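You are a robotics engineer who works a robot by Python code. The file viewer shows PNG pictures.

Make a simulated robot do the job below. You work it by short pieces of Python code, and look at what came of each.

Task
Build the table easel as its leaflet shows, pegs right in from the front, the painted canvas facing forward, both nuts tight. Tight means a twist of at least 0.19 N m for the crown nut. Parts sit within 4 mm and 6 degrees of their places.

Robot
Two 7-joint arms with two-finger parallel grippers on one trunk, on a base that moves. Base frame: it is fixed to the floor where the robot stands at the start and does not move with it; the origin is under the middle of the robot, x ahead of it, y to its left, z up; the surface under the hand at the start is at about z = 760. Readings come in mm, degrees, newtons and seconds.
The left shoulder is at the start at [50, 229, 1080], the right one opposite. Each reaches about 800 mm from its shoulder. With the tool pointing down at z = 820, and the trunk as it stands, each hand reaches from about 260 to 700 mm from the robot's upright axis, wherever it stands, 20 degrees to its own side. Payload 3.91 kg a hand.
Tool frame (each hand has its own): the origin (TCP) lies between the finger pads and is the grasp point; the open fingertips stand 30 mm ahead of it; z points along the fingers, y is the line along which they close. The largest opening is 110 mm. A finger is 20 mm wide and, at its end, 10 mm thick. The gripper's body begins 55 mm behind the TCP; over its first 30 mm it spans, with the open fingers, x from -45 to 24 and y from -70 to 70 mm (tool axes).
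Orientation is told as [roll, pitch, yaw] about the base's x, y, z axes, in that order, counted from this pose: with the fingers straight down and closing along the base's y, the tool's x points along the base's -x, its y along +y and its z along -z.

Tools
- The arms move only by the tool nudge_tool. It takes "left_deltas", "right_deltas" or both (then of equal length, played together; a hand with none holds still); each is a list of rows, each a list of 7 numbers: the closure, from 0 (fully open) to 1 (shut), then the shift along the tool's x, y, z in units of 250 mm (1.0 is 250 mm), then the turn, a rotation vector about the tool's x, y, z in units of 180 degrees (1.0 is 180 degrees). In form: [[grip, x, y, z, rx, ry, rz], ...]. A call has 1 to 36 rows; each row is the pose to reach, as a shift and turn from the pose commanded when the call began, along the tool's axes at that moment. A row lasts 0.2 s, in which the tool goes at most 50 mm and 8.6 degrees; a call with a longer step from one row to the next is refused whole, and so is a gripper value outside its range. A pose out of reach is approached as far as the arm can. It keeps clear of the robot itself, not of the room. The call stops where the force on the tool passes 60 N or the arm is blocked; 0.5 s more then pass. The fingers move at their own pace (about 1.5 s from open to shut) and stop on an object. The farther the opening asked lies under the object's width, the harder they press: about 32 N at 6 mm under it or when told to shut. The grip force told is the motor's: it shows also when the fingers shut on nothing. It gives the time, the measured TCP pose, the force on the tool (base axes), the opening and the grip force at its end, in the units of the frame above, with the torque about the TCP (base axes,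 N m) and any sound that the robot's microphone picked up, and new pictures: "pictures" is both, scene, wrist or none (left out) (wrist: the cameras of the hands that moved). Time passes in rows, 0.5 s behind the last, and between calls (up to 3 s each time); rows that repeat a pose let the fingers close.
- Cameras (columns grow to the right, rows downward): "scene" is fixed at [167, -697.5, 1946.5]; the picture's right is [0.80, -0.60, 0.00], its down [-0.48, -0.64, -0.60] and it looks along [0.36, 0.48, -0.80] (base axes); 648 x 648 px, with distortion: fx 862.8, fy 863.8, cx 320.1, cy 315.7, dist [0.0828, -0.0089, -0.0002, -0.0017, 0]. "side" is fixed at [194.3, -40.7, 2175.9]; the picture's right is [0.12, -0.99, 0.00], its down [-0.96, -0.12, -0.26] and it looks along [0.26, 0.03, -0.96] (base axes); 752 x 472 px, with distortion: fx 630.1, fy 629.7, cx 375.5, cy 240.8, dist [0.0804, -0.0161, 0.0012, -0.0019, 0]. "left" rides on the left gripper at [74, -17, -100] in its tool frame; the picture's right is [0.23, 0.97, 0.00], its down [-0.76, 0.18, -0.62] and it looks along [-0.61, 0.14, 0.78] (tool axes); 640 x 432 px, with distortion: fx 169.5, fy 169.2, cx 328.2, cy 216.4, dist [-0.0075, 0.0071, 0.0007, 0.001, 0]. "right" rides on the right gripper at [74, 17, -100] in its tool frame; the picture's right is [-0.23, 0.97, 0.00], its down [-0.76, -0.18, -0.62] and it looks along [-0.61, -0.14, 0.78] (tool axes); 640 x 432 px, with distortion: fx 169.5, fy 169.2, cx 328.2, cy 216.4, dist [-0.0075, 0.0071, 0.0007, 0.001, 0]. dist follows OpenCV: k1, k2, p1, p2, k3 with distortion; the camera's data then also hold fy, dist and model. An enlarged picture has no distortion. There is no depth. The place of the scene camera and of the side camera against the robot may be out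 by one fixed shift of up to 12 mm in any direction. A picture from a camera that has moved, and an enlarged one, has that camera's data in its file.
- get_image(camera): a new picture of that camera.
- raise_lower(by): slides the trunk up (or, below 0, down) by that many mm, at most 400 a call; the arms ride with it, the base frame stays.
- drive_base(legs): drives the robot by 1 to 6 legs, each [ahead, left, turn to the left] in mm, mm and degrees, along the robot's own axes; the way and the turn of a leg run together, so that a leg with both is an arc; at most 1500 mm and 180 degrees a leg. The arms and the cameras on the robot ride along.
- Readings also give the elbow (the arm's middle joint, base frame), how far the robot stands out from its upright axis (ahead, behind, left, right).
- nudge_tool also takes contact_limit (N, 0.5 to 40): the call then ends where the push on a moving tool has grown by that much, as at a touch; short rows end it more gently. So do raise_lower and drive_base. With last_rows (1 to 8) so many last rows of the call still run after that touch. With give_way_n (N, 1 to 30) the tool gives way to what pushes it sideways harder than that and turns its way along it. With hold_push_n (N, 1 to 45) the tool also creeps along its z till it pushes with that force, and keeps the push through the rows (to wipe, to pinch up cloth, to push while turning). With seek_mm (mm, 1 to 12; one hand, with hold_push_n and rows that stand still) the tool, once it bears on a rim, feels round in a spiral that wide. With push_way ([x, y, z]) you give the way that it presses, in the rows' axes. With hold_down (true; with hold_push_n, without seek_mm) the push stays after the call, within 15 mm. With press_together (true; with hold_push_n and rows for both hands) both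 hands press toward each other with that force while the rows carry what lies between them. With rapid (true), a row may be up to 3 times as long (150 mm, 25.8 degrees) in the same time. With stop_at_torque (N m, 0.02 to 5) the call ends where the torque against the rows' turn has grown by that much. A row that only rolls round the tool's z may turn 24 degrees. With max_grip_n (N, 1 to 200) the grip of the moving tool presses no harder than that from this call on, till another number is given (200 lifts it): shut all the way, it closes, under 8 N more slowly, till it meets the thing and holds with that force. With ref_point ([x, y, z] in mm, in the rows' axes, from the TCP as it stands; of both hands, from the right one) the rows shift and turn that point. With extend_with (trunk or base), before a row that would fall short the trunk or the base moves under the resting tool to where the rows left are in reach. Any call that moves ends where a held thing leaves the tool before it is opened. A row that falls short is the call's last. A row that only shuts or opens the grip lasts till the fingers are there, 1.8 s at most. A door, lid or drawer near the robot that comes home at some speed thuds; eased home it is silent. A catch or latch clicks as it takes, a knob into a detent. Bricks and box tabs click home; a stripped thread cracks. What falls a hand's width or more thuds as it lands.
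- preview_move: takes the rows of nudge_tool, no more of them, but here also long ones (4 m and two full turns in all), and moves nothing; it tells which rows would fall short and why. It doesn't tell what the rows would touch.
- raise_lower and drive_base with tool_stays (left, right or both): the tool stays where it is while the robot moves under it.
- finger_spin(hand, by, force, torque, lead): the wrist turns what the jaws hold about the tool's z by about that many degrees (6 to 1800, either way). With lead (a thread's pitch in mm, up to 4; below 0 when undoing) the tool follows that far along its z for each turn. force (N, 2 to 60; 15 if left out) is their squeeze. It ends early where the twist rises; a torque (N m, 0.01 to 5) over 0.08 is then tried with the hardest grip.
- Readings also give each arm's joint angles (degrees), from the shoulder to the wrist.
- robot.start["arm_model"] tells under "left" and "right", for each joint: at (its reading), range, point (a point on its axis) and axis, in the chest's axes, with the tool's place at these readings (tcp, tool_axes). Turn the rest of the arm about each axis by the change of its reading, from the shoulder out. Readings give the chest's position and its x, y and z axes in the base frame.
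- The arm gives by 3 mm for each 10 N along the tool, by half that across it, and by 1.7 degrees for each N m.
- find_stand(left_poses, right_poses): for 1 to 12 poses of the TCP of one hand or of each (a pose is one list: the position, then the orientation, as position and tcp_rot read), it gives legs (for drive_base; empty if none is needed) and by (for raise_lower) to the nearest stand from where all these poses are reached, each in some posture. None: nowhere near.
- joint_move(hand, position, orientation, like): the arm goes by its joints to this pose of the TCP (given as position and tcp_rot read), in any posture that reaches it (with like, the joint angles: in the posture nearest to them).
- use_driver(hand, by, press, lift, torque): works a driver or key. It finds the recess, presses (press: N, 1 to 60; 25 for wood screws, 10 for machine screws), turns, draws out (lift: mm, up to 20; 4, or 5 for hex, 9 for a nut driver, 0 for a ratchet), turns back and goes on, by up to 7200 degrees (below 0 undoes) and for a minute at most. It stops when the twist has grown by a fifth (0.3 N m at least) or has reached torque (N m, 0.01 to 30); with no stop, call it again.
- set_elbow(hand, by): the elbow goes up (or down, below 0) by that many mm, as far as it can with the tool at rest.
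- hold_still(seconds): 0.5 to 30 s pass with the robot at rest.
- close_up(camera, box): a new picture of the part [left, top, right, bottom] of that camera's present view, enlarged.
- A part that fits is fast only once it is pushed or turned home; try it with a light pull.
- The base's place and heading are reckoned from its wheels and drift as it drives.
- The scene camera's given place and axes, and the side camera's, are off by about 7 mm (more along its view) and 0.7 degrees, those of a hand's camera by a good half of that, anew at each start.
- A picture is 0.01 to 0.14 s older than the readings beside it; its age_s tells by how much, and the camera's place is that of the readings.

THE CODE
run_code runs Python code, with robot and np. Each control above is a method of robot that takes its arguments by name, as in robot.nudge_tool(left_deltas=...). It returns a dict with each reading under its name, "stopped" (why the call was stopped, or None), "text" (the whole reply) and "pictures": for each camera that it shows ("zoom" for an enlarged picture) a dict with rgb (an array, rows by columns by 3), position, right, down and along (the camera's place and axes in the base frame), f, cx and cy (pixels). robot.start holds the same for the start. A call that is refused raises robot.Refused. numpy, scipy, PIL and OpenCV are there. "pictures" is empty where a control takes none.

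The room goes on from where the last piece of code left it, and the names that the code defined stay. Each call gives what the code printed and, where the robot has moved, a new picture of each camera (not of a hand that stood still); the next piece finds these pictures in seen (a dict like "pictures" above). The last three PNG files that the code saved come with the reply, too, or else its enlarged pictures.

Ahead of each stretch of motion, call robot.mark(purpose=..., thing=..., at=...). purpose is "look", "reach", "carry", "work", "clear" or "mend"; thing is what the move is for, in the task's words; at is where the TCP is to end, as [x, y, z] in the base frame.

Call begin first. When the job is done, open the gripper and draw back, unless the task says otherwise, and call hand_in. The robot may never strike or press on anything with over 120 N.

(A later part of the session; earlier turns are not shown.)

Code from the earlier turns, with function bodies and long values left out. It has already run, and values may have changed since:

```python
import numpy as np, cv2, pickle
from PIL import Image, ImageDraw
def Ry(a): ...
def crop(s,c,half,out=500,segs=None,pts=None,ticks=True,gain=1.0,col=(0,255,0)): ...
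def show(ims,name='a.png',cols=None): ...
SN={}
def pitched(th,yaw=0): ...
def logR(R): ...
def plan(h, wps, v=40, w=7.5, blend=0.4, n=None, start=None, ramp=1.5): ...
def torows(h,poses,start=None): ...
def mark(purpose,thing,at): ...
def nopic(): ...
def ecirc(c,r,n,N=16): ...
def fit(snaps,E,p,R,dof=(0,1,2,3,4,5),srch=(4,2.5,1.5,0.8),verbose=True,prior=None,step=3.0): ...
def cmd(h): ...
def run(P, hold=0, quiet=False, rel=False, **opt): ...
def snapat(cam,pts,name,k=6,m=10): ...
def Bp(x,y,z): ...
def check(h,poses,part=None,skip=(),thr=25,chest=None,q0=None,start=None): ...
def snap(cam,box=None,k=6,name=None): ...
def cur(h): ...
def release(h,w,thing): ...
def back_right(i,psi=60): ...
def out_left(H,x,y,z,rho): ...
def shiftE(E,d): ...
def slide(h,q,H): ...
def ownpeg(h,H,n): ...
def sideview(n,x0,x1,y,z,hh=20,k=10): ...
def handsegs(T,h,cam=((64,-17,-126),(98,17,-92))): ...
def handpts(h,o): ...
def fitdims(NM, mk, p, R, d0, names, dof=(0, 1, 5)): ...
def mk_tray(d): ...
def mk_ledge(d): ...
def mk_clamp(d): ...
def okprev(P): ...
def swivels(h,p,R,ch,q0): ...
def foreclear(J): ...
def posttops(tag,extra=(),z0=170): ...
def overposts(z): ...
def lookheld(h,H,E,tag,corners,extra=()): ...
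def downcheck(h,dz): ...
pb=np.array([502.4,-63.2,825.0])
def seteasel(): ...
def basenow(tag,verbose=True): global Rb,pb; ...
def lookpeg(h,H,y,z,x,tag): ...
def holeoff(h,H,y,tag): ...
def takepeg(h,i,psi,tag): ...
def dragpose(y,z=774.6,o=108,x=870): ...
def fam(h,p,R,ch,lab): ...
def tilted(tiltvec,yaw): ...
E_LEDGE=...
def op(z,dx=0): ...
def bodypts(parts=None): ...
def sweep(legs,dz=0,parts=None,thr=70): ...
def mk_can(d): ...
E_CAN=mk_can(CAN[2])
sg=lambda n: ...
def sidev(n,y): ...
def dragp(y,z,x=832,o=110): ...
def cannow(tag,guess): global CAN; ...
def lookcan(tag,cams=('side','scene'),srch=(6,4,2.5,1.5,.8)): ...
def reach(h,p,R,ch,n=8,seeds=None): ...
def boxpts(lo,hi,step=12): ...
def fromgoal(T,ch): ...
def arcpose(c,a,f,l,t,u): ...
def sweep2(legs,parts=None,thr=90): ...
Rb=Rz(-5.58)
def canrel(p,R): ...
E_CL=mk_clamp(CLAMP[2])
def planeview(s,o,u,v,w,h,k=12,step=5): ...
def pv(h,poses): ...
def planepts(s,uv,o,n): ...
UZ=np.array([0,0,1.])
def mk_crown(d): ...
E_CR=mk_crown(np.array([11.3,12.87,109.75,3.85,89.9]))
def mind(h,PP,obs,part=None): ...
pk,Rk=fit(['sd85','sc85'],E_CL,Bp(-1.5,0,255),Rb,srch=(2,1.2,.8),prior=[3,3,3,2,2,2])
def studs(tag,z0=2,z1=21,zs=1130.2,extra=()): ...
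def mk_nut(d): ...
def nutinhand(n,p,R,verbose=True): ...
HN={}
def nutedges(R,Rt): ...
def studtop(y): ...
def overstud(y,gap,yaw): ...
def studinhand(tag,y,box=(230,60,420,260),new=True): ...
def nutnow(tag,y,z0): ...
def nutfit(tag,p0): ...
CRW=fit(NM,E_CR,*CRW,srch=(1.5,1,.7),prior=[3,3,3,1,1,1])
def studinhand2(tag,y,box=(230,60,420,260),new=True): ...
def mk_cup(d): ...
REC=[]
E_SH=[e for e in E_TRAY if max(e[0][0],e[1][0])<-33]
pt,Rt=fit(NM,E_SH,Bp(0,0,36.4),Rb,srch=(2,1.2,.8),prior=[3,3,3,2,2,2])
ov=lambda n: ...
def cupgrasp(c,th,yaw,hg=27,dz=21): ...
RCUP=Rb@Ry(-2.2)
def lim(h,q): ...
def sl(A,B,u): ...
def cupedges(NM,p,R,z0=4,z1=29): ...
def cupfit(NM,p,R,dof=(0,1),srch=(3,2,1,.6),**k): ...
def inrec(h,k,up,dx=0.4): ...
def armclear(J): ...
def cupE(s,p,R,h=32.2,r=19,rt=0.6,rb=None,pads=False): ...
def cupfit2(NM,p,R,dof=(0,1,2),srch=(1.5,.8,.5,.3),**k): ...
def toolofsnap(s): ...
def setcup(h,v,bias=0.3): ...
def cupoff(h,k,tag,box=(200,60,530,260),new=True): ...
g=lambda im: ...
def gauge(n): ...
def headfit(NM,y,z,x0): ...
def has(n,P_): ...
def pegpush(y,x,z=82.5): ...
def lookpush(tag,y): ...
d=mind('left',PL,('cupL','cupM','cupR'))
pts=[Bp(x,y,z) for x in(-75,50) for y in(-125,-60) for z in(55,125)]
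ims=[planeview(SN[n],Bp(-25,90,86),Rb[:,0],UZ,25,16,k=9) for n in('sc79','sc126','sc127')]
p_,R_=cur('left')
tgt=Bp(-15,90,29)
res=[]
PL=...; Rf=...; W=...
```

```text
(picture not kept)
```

```python
Rf=pitched(28,-20)
W=[(p_+Rb@[-12,2,3],R_,0,8),(p_+Rb@[-20,70,10],sl(R_,Rf,.3),20,26),(np.array([462,185,905.]),sl(R_,Rf,.8),60,34),(np.array([500,270,860.]),Rf,80,22)]
PL=plan('left',W,w=4); check('left',PL,thr=25); okprev({'left':PL})
d=mind('left',PL,('cupL','ledge','lip','canvasOn','tray','shelf')); print(d); assert d[2:].min()>=8
mark('clear','pegs',W[-1][0]); run({'left':PL})
pts=[Bp(x,y,z) for x in(-120,95) for y in(-140,140) for z in(-64,335)]
snapat('scene',pts,'scZ'); snapat('side',pts,'sdZ'); snap('left',(0,80,240,300),6,'lZ')
show([crop(SN[n],Bp(-20,0,140),230,750,ticks=False) for n in('scZ','sdZ')],'a.png')
show([planeview(SN['lZ'],Bp(0,90,31),-Rb[:,0],UZ,75,80,k=6,step=10)],'b.png')
show([planeview(SN[n],Bp(-34,y,85),-Rb[:,1],Rb[:,0],16,12,k=14,step=2) for n in('sd79','sdZ') for y in(90,-90)],'c.png',2)
```

```text
left 13 rows; ik margin 6 err 0.1 q [  49.   69.  -93.  112. -147.   38. -131.] el [ 250.  490. 1191.] {'fing/pLhi': (0, 0), 'fing/cupL': (3, 0), 'fing/ledge': (5, 0), 'fing/lip': (5, 0), 'fing/tray': (16, 0), 'body/canvasOn': (19, 0), 'fing/canvasOn': (21, 0), 'fing/shelf': (22, 0)}
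[  4.   6.  14.  17.  22.  39.  57.  67.  81.  96. 113. 129. 135.]
t 547.5 stopped: None
 l p [502.6 272.9 859.7] rpy [ -0.  -28.  -19.9] F [-1.0, -0.6, 0.5] T [-0.02, 0.01, -0.01] open 79.9 g 0.1 q [72, 67, -120, 112, -152, 33, -118] el [288, 481, 1226]
 r p [ 440.7 -443.1  947.9] rpy [ -0.2 -21.6  -5.5] F [0.5, 0.0, -0.3] T [0.0, -0.01, -0.02] open 79.4 g 0.1 q [46, 94, -80, 123, -127, 45, -129] el [140, -560, 1279]
 chest [98.8, -22.9, 1276.5] {"left joints allow a turn about the tool's z of": [70.0, -360.0], 'stops so far': 1}
 left rows 13 miss [ 2.6  2.9 -0.3] rot [0.  0.  0.1]
at 547 s; pictures: scene, left, side, a.png, b.png, c.png
```

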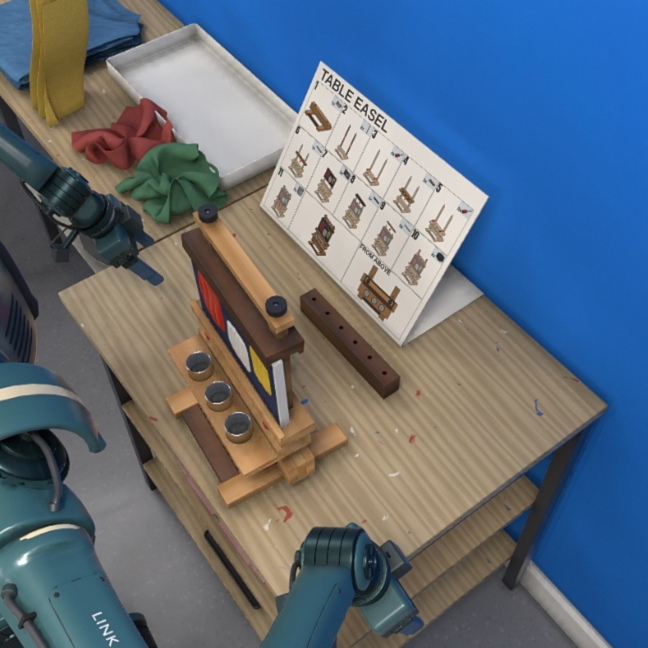

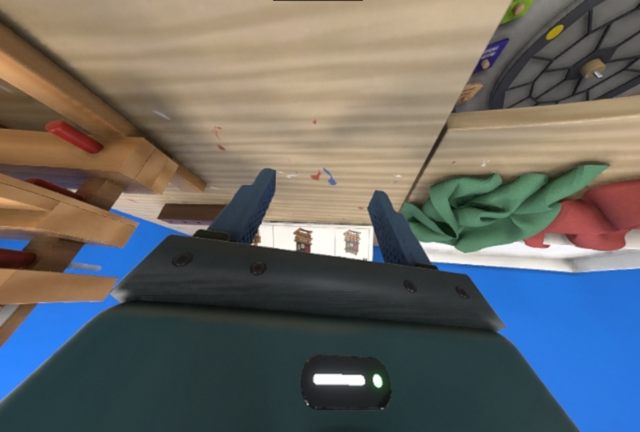

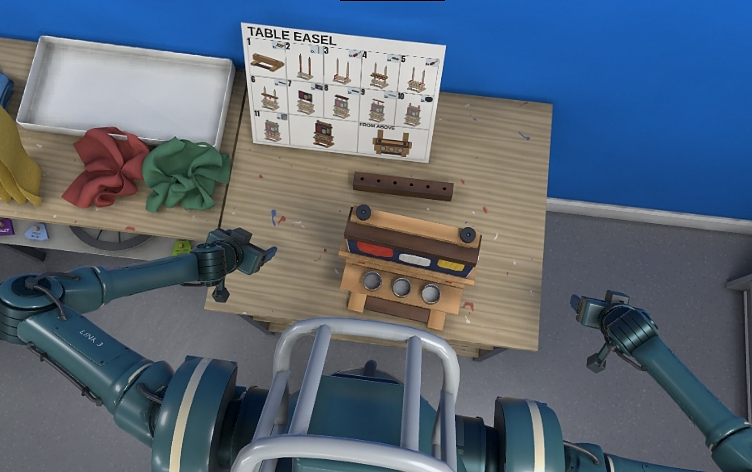

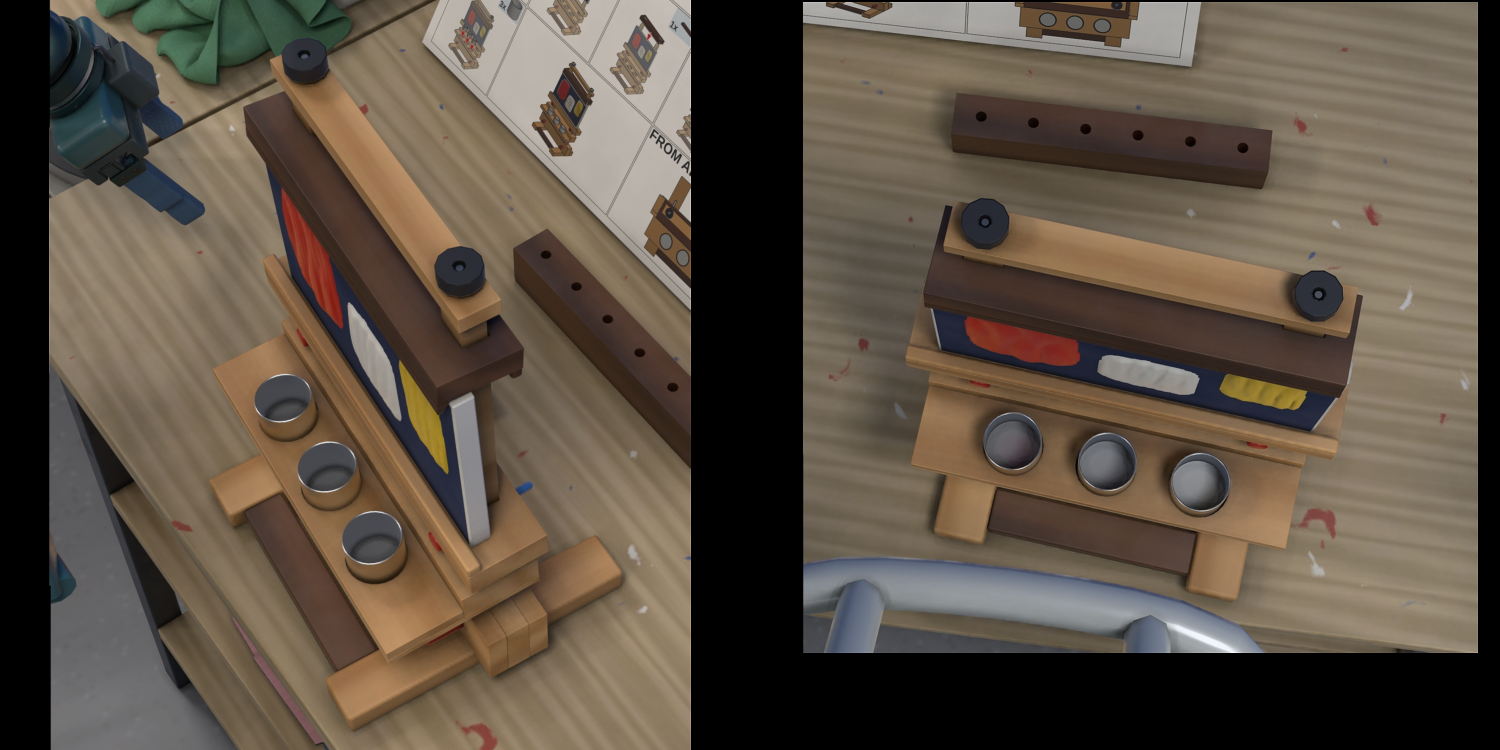

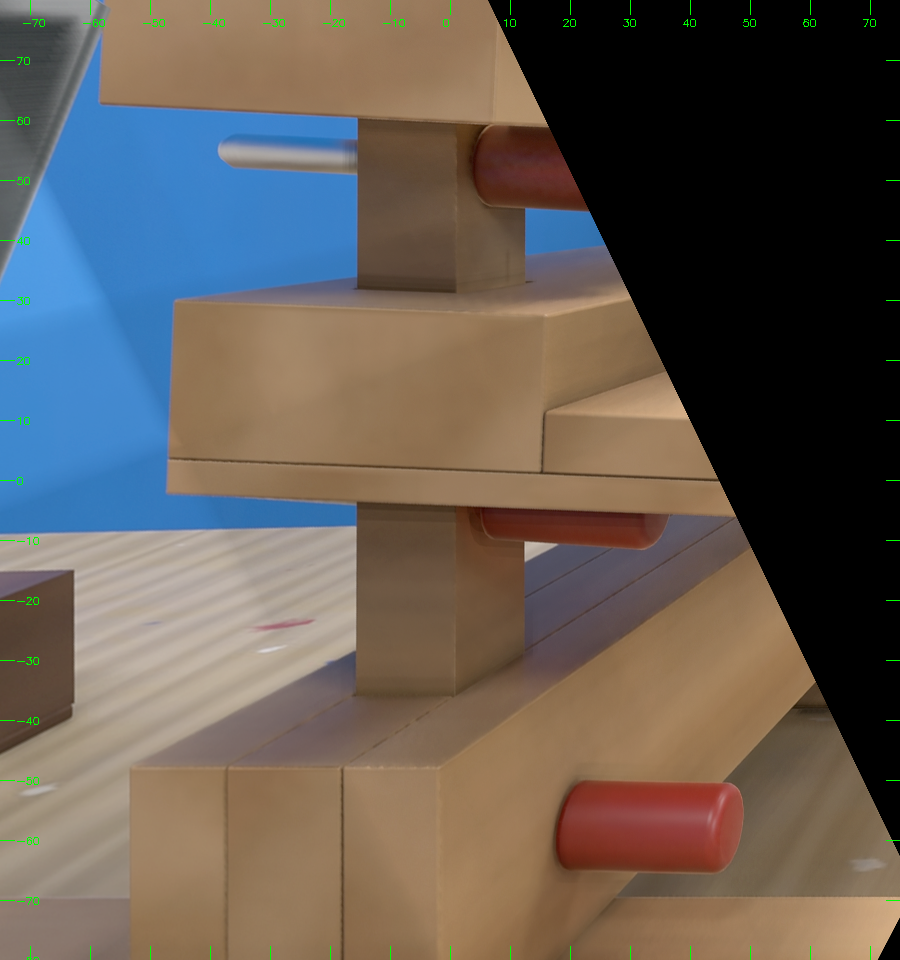

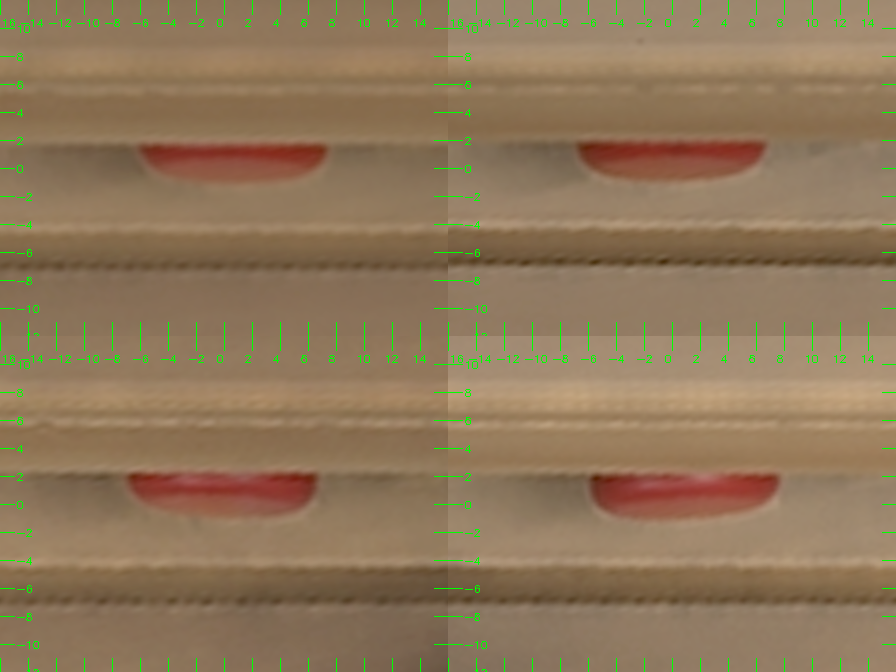

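```python
NM=['sdZ','scZ']
def rel(nm,p,R,R0_=np.eye(3)): print('%-7s'%nm,(Rb.T@(p-pb)).round(1),np.degrees(logR(Rb.T@R@R0_.T)).round(1))
kw=dict(srch=(2,1.2,.8),prior=[3,3,3,2,2,2],verbose=False)
rel('tray',*fit(NM,E_SH,pt,Rt,**kw))
rel('ledge',*fit(NM,E_LEDGE,Bp(0,0,91),Rb@Ry(-2.5),**kw))
Ec=[e for e in E_CAN if abs(e[0][0]-e[1][0])>50]
rel('canvas',*fit(NM,Ec,Bp(-18,-1.5,186),Rb@Ry(-1)@Ry(-90),dof=(0,1,3,4,5),**kw),Ry(-90))
rel('clamp',*fit(NM,E_CL,pk,Rk,**kw))
rel('crown',*fit(NM,E_CR,*CRW,**kw))
for y in(90,-90):
    c=studtop(y).copy(); c[2]=1142
    p,R=fit(NM,ecirc((0,0,14),3.2,UZ)+ecirc((0,0,14),12.8,UZ,32),c,np.eye(3),dof=(0,1,2),srch=(2,1,.6),step=1,verbose=False); print('nut',(Rb.T@(p-pb)).round(1))
for k in range(3):
    p,R=REC[k]-9.5*RCUP[:,2],RCUP
    for sr in(2,1,.6): p,R=fit(NM,{n:cupE(SN[n],p,R)[2:] for n in NM},p,R,dof=(0,1,2),srch=(sr,),step=.7,verbose=False)
    print('cup',(RCUP.T@(p-REC[k])).round(1))
n_=np.array([np.sin(np.radians(30)),0,np.cos(np.radians(30))])
snap('side',(250,20,440,170),6,'sdLeaf'); snap('scene',(290,195,420,330),6,'scLeaf')
a=SN['sdLeaf'].rgb; b=SN['scLeaf'].rgb
Image.fromarray(a).save('a.png'); Image.fromarray(b).save('b.png')
```

```text
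tray    [ 1.5  0.3 36.5] [-0.2 -2.5 -0.1]
ledge   [ 0.3 -0.4 92.4] [ 0.  -3.2 -0. ]
canvas  [-17.9  -1.7 186. ] [ 0.  -1.5  0. ]
clamp   [ -1.4  -0.3 254. ] [-0.1  3.6 -0.1]
crown   [ -1.2  -0.7 305.7] [0.1 0.1 0.2]
nut [ -0.3  89.1 317. ]
nut [ -0.4 -89.6 317.2]
cup [ -0.8  -0.4 -10. ]
cup [-0.5 -0.8 -8.8]
cup [ -0.1   0.2 -10.2]
at 547 s; pictures: a.png, b.png
```

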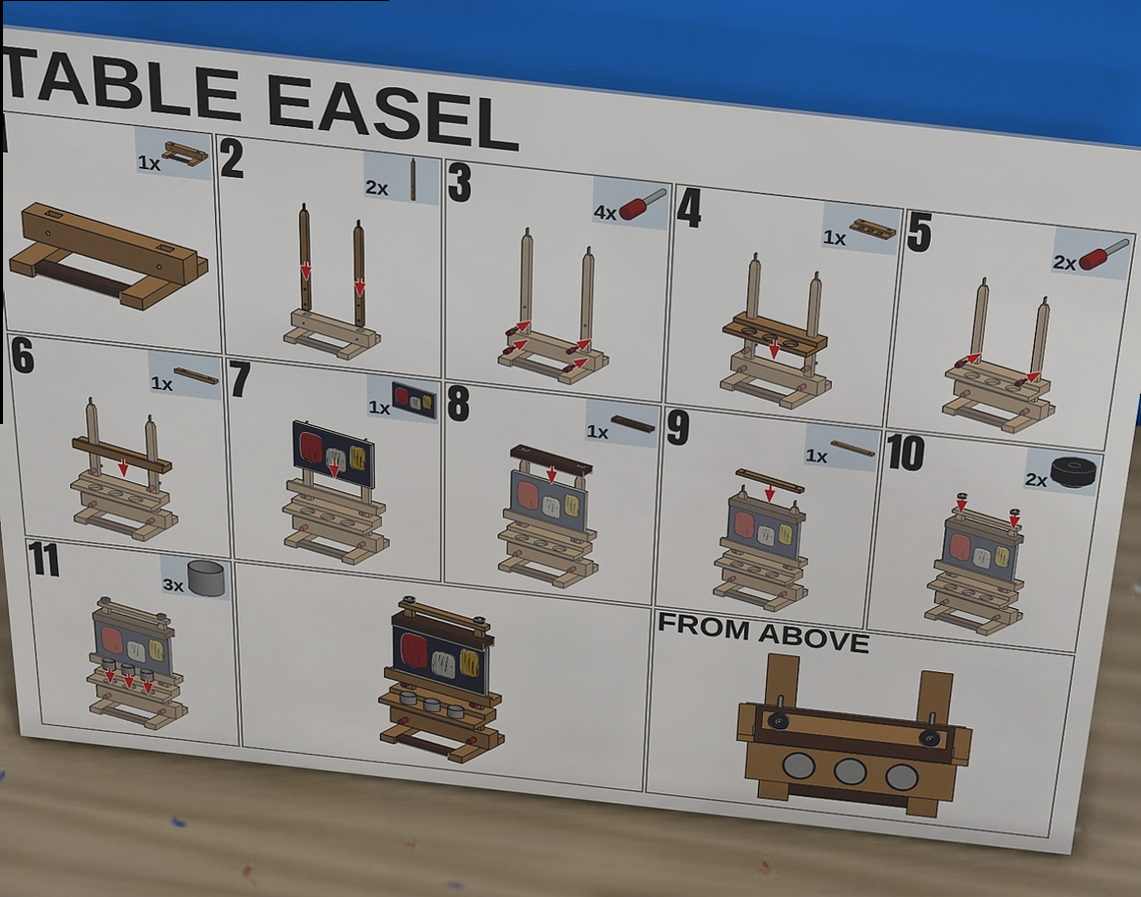

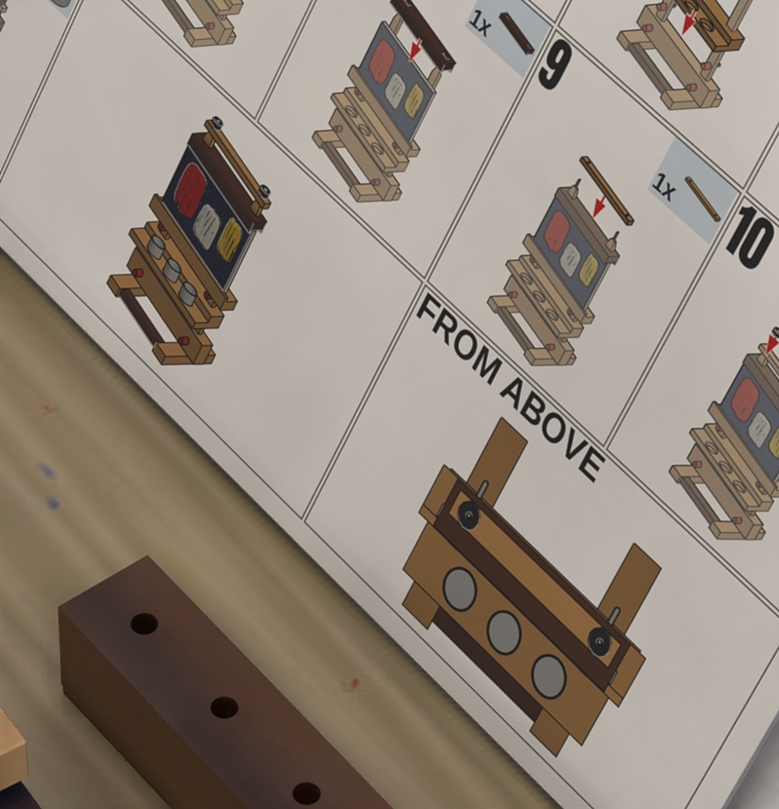

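Request:
hand_in()

```text
Handed in.
```

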